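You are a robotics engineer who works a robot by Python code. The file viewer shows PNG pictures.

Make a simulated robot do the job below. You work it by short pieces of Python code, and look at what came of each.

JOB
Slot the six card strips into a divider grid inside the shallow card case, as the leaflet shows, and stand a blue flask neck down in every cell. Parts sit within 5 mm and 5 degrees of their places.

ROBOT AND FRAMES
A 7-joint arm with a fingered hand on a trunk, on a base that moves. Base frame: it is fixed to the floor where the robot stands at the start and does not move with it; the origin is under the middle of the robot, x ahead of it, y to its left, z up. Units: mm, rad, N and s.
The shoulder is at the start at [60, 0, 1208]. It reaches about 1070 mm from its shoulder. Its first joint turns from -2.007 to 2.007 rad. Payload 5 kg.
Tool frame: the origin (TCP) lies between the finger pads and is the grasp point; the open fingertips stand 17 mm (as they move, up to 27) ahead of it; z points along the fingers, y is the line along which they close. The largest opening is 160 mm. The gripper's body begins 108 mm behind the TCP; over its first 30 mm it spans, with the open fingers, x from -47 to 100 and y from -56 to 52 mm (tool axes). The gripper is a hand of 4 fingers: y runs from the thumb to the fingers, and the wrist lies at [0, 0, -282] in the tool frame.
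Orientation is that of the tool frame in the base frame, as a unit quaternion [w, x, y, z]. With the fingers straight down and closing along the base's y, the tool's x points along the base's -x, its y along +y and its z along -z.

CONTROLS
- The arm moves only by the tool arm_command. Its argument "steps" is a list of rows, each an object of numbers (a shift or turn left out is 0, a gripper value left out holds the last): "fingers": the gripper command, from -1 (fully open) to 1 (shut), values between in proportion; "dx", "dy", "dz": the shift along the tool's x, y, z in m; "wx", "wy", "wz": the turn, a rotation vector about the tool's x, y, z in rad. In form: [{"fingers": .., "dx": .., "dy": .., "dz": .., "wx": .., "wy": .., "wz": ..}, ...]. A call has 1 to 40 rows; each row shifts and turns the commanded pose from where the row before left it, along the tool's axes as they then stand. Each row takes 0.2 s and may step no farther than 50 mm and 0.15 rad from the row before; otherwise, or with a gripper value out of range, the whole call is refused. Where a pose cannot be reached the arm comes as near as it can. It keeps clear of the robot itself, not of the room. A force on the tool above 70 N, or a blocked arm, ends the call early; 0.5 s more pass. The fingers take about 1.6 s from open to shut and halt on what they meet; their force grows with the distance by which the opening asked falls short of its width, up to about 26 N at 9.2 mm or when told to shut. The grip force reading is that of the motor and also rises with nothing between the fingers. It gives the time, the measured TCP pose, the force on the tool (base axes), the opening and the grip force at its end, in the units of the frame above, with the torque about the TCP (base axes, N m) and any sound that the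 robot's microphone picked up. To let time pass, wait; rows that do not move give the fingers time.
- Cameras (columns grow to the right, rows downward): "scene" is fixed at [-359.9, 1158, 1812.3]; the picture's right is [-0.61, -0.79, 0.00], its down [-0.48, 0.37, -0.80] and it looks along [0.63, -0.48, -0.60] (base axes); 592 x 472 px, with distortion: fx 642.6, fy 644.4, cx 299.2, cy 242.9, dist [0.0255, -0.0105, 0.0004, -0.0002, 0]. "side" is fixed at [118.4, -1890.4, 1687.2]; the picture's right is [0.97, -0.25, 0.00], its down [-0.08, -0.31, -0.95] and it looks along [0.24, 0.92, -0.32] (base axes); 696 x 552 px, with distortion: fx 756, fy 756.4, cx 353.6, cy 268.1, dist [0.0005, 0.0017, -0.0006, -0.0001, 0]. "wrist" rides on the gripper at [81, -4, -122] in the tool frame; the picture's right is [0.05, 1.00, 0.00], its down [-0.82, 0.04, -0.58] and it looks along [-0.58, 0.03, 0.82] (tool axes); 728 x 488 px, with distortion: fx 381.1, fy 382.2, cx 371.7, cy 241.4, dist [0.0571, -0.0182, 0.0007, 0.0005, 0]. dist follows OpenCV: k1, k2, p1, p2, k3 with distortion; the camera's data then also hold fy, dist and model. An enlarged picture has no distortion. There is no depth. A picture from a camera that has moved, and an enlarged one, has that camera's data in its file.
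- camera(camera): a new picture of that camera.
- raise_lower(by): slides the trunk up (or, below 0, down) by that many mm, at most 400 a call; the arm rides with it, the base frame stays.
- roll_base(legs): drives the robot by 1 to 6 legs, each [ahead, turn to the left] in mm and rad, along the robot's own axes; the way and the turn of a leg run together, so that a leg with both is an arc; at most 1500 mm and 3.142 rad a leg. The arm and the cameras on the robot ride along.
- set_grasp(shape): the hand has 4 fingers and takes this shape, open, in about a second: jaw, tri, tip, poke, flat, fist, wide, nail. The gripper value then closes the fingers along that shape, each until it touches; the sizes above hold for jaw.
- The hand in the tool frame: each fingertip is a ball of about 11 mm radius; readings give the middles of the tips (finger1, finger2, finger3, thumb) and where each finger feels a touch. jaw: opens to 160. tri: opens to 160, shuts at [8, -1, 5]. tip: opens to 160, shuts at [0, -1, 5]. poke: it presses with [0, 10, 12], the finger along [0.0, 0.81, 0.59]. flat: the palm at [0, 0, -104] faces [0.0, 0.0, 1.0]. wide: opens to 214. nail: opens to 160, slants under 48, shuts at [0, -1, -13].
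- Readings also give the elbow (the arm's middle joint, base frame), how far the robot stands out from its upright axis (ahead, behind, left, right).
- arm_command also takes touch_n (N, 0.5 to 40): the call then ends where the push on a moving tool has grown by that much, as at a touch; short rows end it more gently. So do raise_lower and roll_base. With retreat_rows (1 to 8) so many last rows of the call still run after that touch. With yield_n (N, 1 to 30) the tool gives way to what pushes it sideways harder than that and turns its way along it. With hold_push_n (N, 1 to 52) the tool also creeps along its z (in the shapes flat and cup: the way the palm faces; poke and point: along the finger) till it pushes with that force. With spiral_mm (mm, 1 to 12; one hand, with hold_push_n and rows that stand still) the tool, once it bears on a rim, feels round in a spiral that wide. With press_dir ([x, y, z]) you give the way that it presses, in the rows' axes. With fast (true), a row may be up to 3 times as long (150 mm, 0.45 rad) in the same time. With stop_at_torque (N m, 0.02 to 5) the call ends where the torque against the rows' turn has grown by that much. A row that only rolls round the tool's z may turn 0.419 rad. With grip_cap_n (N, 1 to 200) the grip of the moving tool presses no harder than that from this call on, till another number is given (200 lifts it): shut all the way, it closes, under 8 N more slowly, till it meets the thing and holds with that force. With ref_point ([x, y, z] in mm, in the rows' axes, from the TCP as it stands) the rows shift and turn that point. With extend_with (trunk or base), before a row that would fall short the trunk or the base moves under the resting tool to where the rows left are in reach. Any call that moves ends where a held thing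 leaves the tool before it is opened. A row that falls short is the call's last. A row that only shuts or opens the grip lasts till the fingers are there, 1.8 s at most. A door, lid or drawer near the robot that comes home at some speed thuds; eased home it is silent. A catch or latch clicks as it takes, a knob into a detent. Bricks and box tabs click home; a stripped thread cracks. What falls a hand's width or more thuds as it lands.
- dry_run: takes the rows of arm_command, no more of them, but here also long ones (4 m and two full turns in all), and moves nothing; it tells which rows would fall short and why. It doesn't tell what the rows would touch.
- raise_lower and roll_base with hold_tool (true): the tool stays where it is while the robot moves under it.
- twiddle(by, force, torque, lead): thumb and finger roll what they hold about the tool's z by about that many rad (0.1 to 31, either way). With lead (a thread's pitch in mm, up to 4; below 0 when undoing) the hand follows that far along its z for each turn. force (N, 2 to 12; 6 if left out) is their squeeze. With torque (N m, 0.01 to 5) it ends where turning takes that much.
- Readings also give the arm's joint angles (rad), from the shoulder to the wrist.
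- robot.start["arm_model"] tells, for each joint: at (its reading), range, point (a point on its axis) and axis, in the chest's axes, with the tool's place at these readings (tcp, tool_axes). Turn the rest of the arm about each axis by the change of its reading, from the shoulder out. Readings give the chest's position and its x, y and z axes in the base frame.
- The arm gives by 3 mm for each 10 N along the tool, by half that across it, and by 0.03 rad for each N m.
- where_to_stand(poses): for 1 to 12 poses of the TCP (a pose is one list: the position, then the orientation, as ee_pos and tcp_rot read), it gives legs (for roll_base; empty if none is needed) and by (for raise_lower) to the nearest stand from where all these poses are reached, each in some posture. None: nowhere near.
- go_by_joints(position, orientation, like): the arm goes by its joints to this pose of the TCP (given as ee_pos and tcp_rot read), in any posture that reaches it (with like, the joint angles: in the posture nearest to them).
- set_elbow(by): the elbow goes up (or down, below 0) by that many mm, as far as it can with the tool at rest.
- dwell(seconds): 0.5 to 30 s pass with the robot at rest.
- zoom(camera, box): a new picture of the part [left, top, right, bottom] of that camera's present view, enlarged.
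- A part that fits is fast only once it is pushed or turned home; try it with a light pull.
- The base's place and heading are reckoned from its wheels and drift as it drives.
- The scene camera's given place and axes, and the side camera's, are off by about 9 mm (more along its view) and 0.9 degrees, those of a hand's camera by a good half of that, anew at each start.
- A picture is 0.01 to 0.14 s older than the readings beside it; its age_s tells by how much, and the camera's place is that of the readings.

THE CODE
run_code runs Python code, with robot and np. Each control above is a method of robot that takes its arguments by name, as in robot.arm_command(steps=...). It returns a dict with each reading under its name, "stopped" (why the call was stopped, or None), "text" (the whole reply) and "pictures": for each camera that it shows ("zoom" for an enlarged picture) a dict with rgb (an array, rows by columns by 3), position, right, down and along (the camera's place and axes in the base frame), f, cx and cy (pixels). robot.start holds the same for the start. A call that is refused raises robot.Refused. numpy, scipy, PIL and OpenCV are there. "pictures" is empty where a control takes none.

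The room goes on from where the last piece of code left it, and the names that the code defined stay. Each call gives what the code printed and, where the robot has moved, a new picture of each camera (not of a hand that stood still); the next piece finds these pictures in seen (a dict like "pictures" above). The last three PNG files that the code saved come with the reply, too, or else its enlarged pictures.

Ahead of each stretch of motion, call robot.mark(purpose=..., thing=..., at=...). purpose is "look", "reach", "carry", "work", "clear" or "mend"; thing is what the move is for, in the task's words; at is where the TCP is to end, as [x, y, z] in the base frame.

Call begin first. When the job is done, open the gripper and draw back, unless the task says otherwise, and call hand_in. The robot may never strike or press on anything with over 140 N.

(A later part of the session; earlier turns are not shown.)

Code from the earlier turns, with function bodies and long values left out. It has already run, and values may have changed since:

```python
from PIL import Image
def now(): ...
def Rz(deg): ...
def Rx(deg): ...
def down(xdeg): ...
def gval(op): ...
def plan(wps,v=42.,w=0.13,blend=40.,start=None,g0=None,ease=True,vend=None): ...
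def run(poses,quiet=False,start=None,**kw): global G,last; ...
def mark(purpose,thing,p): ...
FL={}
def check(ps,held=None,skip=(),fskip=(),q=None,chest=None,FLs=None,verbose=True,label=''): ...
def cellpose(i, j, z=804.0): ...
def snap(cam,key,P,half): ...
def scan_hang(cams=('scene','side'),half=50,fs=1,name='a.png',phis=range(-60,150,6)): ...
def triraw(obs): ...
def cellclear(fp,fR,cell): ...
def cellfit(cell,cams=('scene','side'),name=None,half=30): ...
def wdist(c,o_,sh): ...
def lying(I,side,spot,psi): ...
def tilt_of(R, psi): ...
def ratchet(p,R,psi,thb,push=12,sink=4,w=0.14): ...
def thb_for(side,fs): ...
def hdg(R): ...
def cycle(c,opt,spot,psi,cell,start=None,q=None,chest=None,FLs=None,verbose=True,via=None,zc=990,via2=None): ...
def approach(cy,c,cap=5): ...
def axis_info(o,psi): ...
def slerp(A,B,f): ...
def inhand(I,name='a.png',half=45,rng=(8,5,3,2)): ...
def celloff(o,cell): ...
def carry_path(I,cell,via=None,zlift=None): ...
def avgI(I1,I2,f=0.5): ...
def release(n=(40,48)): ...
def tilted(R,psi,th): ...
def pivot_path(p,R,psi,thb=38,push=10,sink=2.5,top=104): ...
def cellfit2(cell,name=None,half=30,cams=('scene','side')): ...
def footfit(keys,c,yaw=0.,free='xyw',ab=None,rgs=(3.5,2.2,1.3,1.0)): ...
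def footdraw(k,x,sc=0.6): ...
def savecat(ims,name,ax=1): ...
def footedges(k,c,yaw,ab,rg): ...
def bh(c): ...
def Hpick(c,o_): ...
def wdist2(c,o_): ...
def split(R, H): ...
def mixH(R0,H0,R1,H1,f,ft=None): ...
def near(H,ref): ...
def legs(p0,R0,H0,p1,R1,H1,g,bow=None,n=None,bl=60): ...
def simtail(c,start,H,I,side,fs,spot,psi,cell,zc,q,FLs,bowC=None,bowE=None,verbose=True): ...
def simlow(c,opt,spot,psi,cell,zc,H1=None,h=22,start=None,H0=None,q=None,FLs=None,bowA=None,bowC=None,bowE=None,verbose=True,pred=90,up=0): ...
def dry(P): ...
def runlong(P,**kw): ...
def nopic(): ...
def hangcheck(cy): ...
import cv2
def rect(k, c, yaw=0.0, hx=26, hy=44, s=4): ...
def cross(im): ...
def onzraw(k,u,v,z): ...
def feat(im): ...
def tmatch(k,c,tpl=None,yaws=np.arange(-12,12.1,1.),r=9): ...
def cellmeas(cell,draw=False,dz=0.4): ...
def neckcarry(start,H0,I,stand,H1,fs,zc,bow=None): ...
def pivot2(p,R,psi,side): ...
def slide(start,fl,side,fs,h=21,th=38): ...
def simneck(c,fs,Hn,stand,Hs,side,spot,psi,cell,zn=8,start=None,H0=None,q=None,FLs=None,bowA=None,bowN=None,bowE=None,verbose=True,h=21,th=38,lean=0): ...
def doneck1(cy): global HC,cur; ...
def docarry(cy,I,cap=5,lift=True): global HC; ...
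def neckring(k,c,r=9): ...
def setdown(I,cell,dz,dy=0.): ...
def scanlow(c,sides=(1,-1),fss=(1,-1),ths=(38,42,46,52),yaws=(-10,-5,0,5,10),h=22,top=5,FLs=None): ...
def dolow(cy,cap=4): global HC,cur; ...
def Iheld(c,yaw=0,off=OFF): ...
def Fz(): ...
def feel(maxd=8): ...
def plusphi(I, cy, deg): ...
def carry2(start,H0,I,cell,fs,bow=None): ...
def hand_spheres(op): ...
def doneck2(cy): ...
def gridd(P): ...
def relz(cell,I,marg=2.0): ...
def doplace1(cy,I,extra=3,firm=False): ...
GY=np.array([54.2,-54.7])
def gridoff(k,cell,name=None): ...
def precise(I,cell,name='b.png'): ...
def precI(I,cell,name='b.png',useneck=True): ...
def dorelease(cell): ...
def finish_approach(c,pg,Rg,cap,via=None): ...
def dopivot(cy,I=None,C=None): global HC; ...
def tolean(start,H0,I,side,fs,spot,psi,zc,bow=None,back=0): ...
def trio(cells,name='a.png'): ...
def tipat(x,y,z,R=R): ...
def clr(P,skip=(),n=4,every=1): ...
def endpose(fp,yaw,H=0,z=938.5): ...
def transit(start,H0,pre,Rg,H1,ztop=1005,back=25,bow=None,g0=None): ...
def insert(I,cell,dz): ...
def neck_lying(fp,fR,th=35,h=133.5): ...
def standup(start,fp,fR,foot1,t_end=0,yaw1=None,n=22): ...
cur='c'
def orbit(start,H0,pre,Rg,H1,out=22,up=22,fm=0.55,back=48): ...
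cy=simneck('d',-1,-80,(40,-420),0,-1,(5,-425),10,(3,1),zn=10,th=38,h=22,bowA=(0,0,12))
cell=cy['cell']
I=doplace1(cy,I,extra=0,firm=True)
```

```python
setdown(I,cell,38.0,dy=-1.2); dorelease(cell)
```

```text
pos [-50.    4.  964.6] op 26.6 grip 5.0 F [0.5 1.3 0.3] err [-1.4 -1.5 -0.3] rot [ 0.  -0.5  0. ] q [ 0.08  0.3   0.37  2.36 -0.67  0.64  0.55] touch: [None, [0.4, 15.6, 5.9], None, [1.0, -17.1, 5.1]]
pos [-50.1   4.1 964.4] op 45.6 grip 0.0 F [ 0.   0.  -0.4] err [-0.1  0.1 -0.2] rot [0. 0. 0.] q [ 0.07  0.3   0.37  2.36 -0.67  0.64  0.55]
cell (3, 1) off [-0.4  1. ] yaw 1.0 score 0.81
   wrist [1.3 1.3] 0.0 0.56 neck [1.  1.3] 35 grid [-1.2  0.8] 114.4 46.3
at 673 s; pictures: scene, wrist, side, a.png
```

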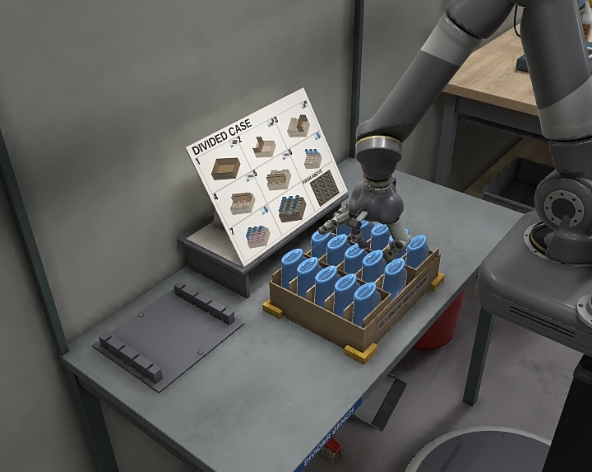

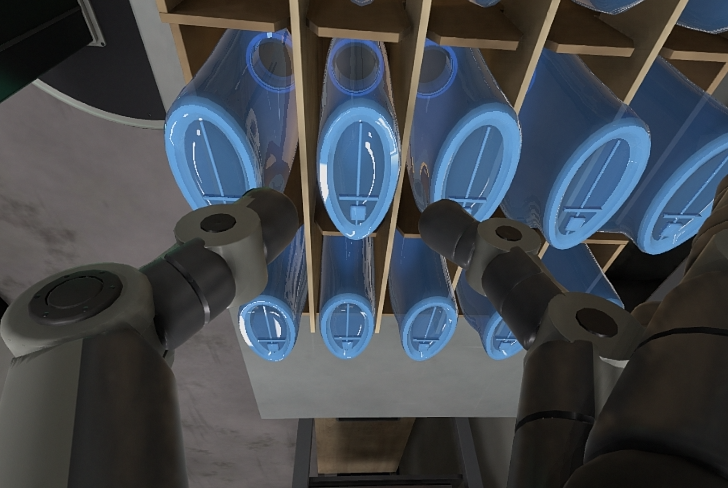

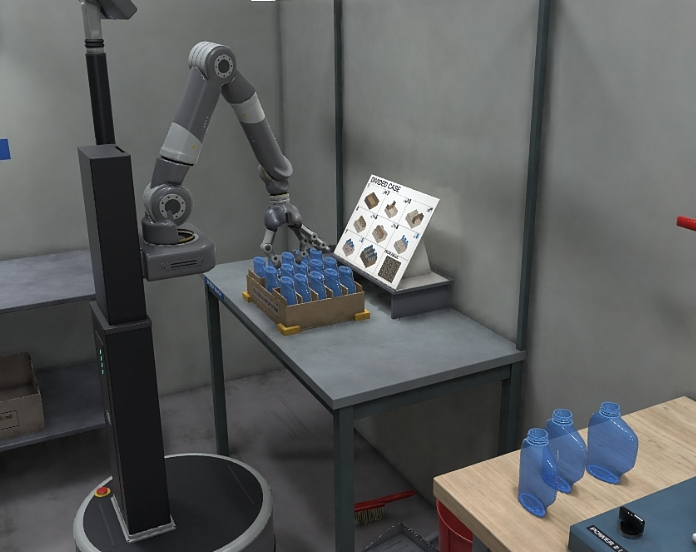

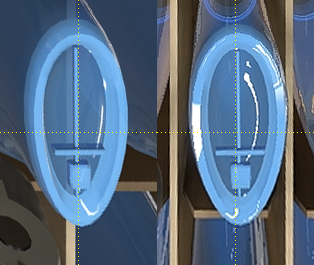

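```python
p,R=now(); pe=np.array([-15,45,1130.]); Re=Rx(12)@down(90); print(Re[:,2])
P=plan([(p+[0,0,40],R,gval(50),25),(pe,Re,-1.0)],v=26,g0=gval(48)); check(P); assert dry(P)
mark('clear','blue flask',pe); run(P)
res={}
for i in range(5):
    for j in range(3):
        x,_=cellmeas((i,j)); res[i,j]=x
snap('wrist','w',0,0)
savecat([cross(rect('w',np.array([0,0,944.4]),hx=140,hy=180,s=3))],'a.png')
z=robot.zoom(camera='scene',box=[255,195,455,365]); Image.fromarray(z['pictures']['zoom']['rgb']).save('b.png')
```

```text
[ 0.    0.21 -0.98]
 n 9 ikerr 0.000 margin 0.21 j4 q [ 0.36  0.06  0.48  2.12 -0.08  1.13 -0.31] [(9.2, 'hand', 'k', 0), (13.2, 'hand', 'g', 0), (18.5, 'hand', 'd', 0)]
pos [ -13.3   45.1 1128.5] op 141.7 grip 0.0 F [ 0.4  0.1 -0.5] err [ 1.7  0.1 -1.5] rot [-0.3  0.2 -0.2] q [ 0.33  0.06  0.45  2.11 -0.09  1.13 -0.3 ]
cell (0, 0) off [-0.7 -0. ] yaw 1.0 score 0.69
cell (0, 1) off [-1.9 -3.7] yaw 1.0 score 0.85
cell (0, 2) off [-1.3 -2.4] yaw 1.0 score 0.83
cell (1, 0) off [1.6 1. ] yaw 1.0 score 0.69
cell (1, 1) off [ 0.7 -2. ] yaw 2.0 score 0.87
cell (1, 2) off [0.2 2.3] yaw 3.0 score 0.90
cell (2, 0) off [-1.7 -1. ] yaw -1.0 score 0.74
cell (2, 1) off [-2.7  1.7] yaw 0.0 score 0.84
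cell (2, 2) off [-1.3  2.7] yaw 0.0 score 0.82
cell (3, 0) off [-2.   0.3] yaw 1.0 score 0.74
cell (3, 1) off [-0.3  0.7] yaw 1.0 score 0.82
cell (3, 2) off [-1.7  0. ] yaw 0.0 score 0.81
cell (4, 0) off [ 1.  -2.3] yaw 1.0 score 0.72
cell (4, 1) off [-0.3  0.3] yaw 1.0 score 0.81
cell (4, 2) off [-1. -1.] yaw 0.0 score 0.80
at 675 s; pictures: scene, wrist, side, a.png, b.png
```

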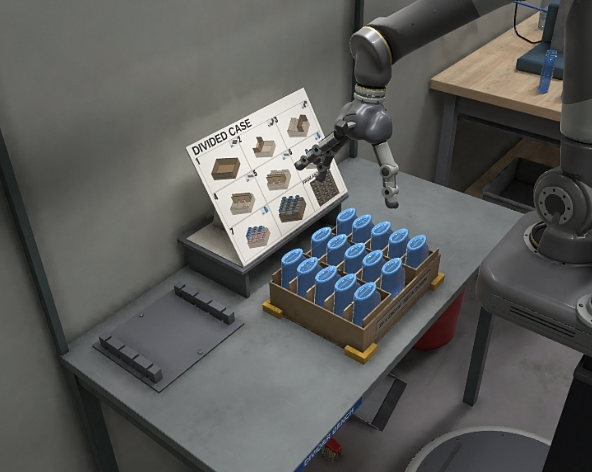

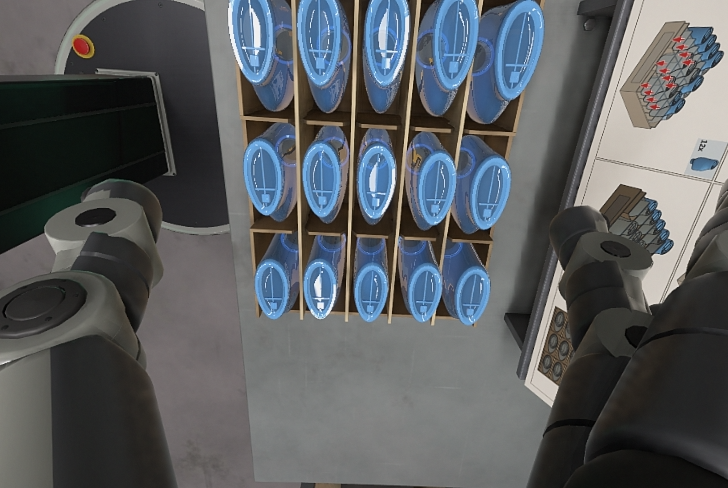

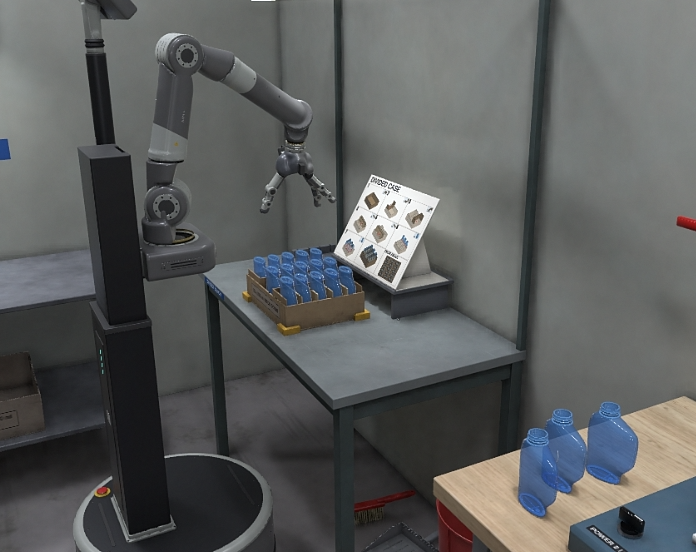

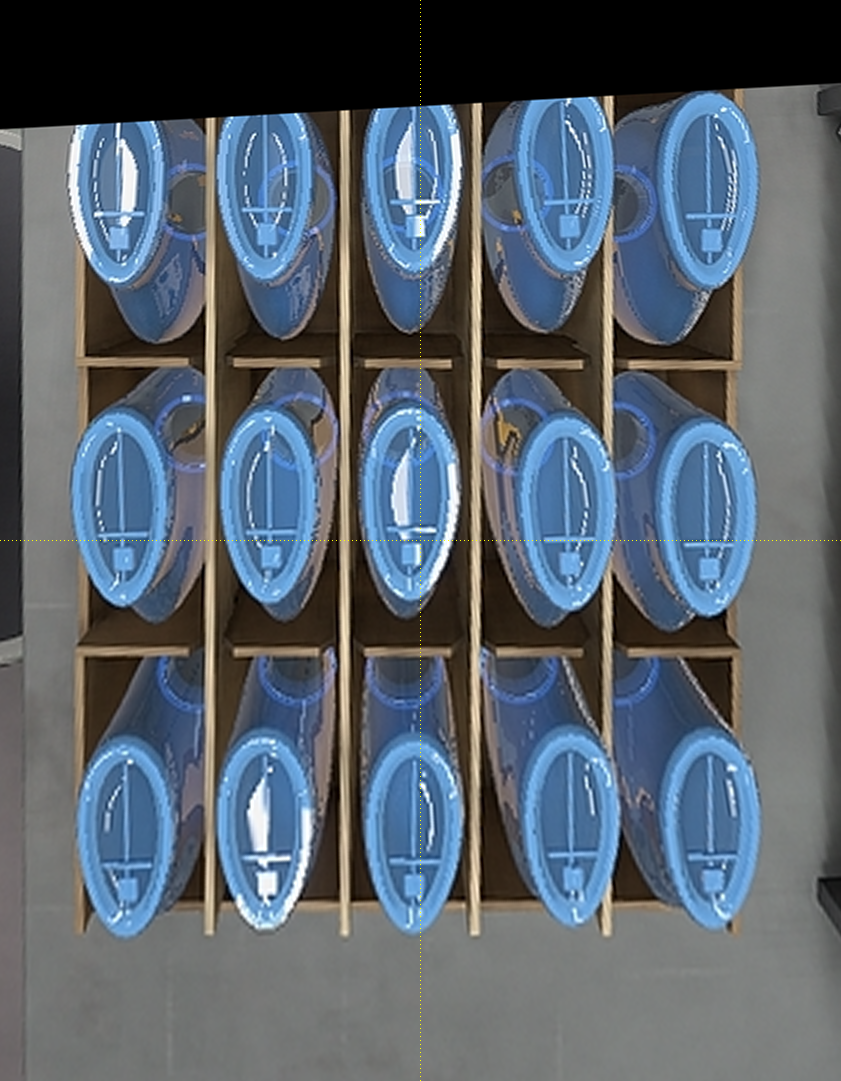

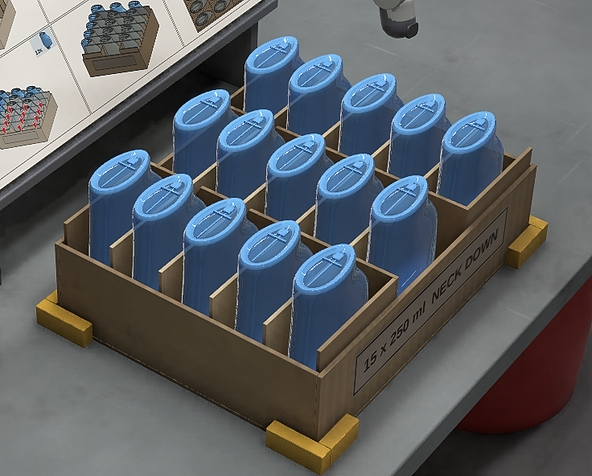

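```python
a=robot.zoom(camera='side',box=[368,246,412,290])['pictures']['zoom']['rgb']
b=robot.zoom(camera='scene',box=[298,160,354,212])['pictures']['zoom']['rgb']
c=robot.zoom(camera='wrist',box=[500,290,620,400])['pictures']['zoom']['rgb']
print(a.shape,b.shape,c.shape)
```

```text
(549, 696, 3) (476, 592, 3) (485, 728, 3)
at 675 s; pictures: 1083_zoom.png, 1084_zoom.png, 1085_zoom.png
```

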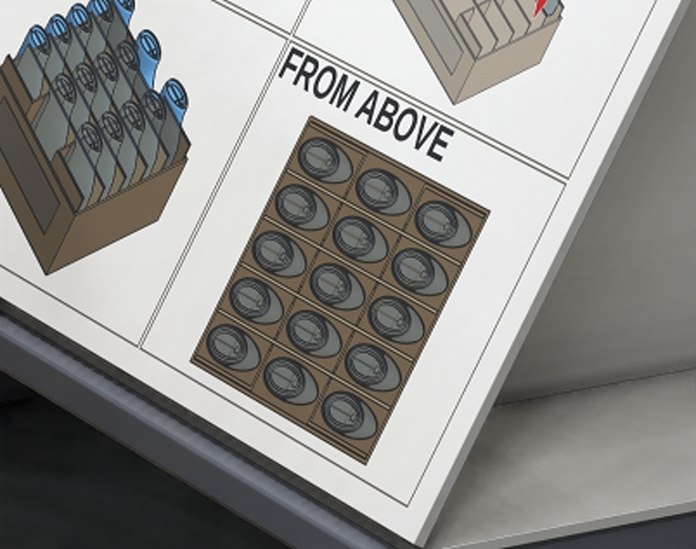

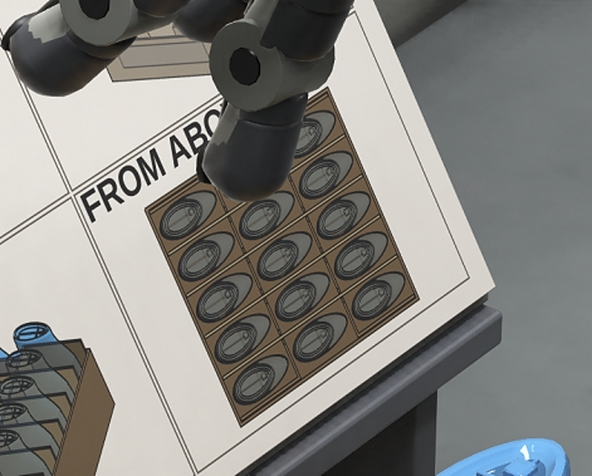

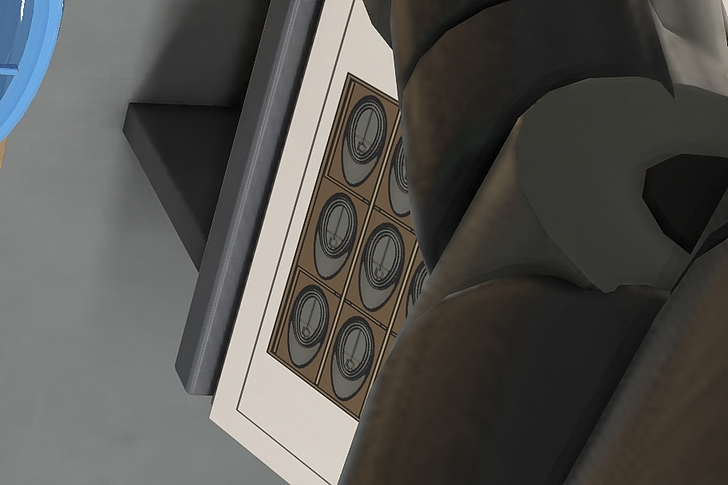

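```python
s=3; W,H=334*s,260*s; m=12*s
dst=np.float32([[m,m],[m+W,m],[m+W,m+H],[m,m+H]])
Hs=cv2.getPerspectiveTransform(np.float32([[311,116],[490,211],[366,464],[190,361]]),dst)
A_=cv2.warpPerspective(a,Hs,(W+2*m,H+2*m),flags=cv2.INTER_CUBIC)
Hb=cv2.getPerspectiveTransform(np.float32([[145,208],[328,87],[420,299],[240,427]]),dst)
B_=cv2.warpPerspective(b,Hb,(W+2*m,H+2*m),flags=cv2.INTER_CUBIC)
def dr(im):
    im=im.copy()
    for i in range(5):
        for j in range(3):
            cp=cellpose(i,j)[0]
            for yy in (cp[1]+36.8,cp[1]-57.4):
                u=int(round(m+(167-yy)*s)); v=int(round(m+(130-cp[0])*s)); im[v-14:v+15,u]=(255,0,0)
    for y in GY: im[::6,int(round(m+(167-y)*s))]=(255,255,0)
    return im
Image.fromarray(dr(A_)).save('a.png'); Image.fromarray(dr(B_)).save('b.png')
```

```text
at 675 s; pictures: a.png, b.png
```

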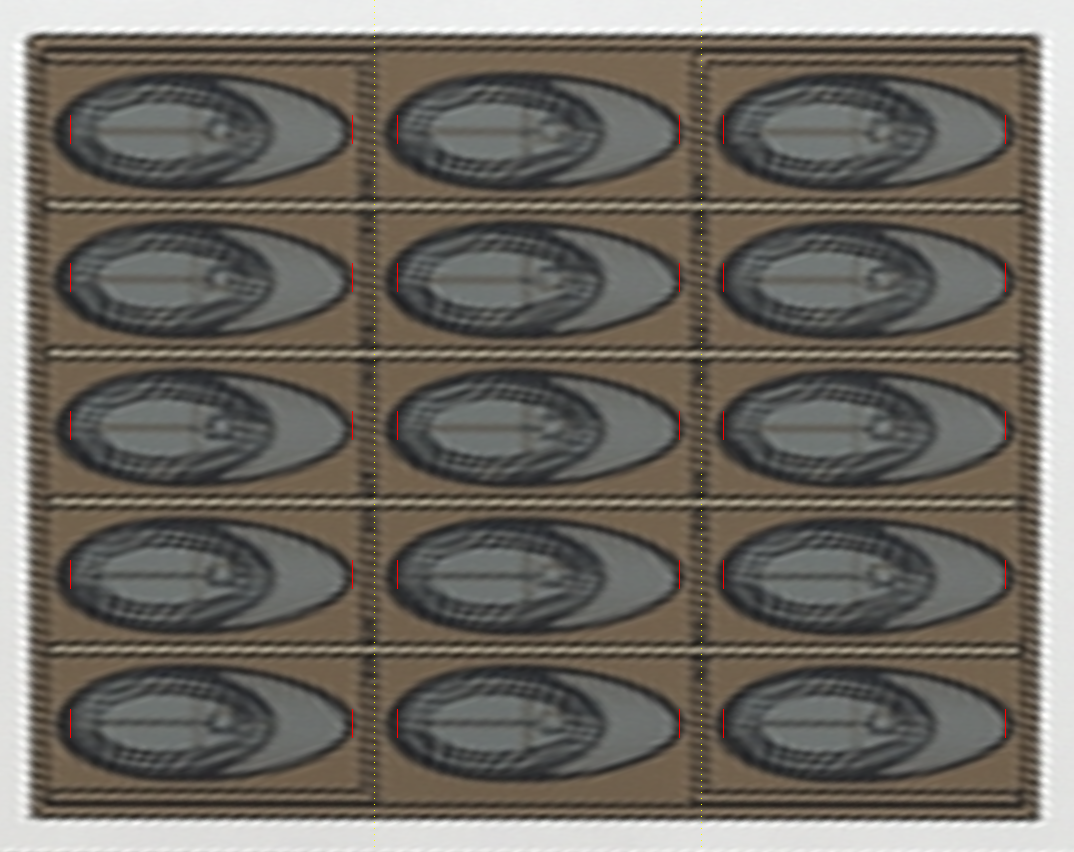

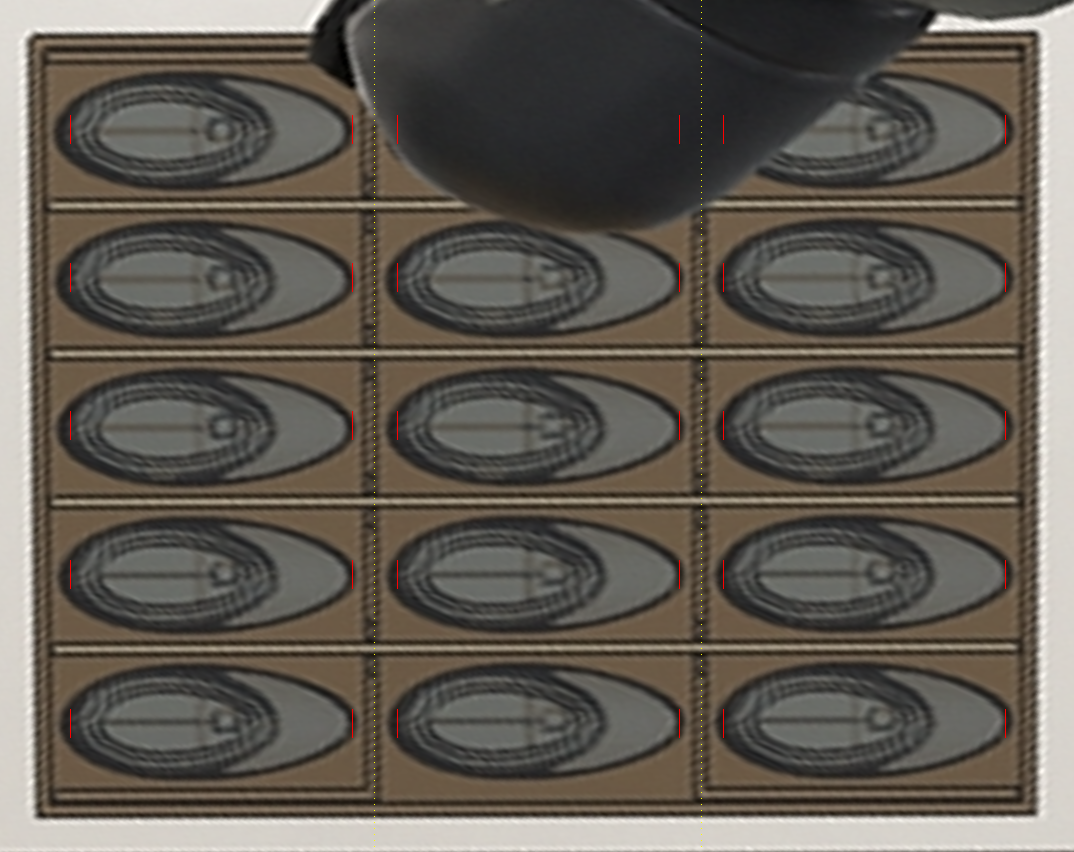

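Request:
hand_in()

```text
Handed in.
```

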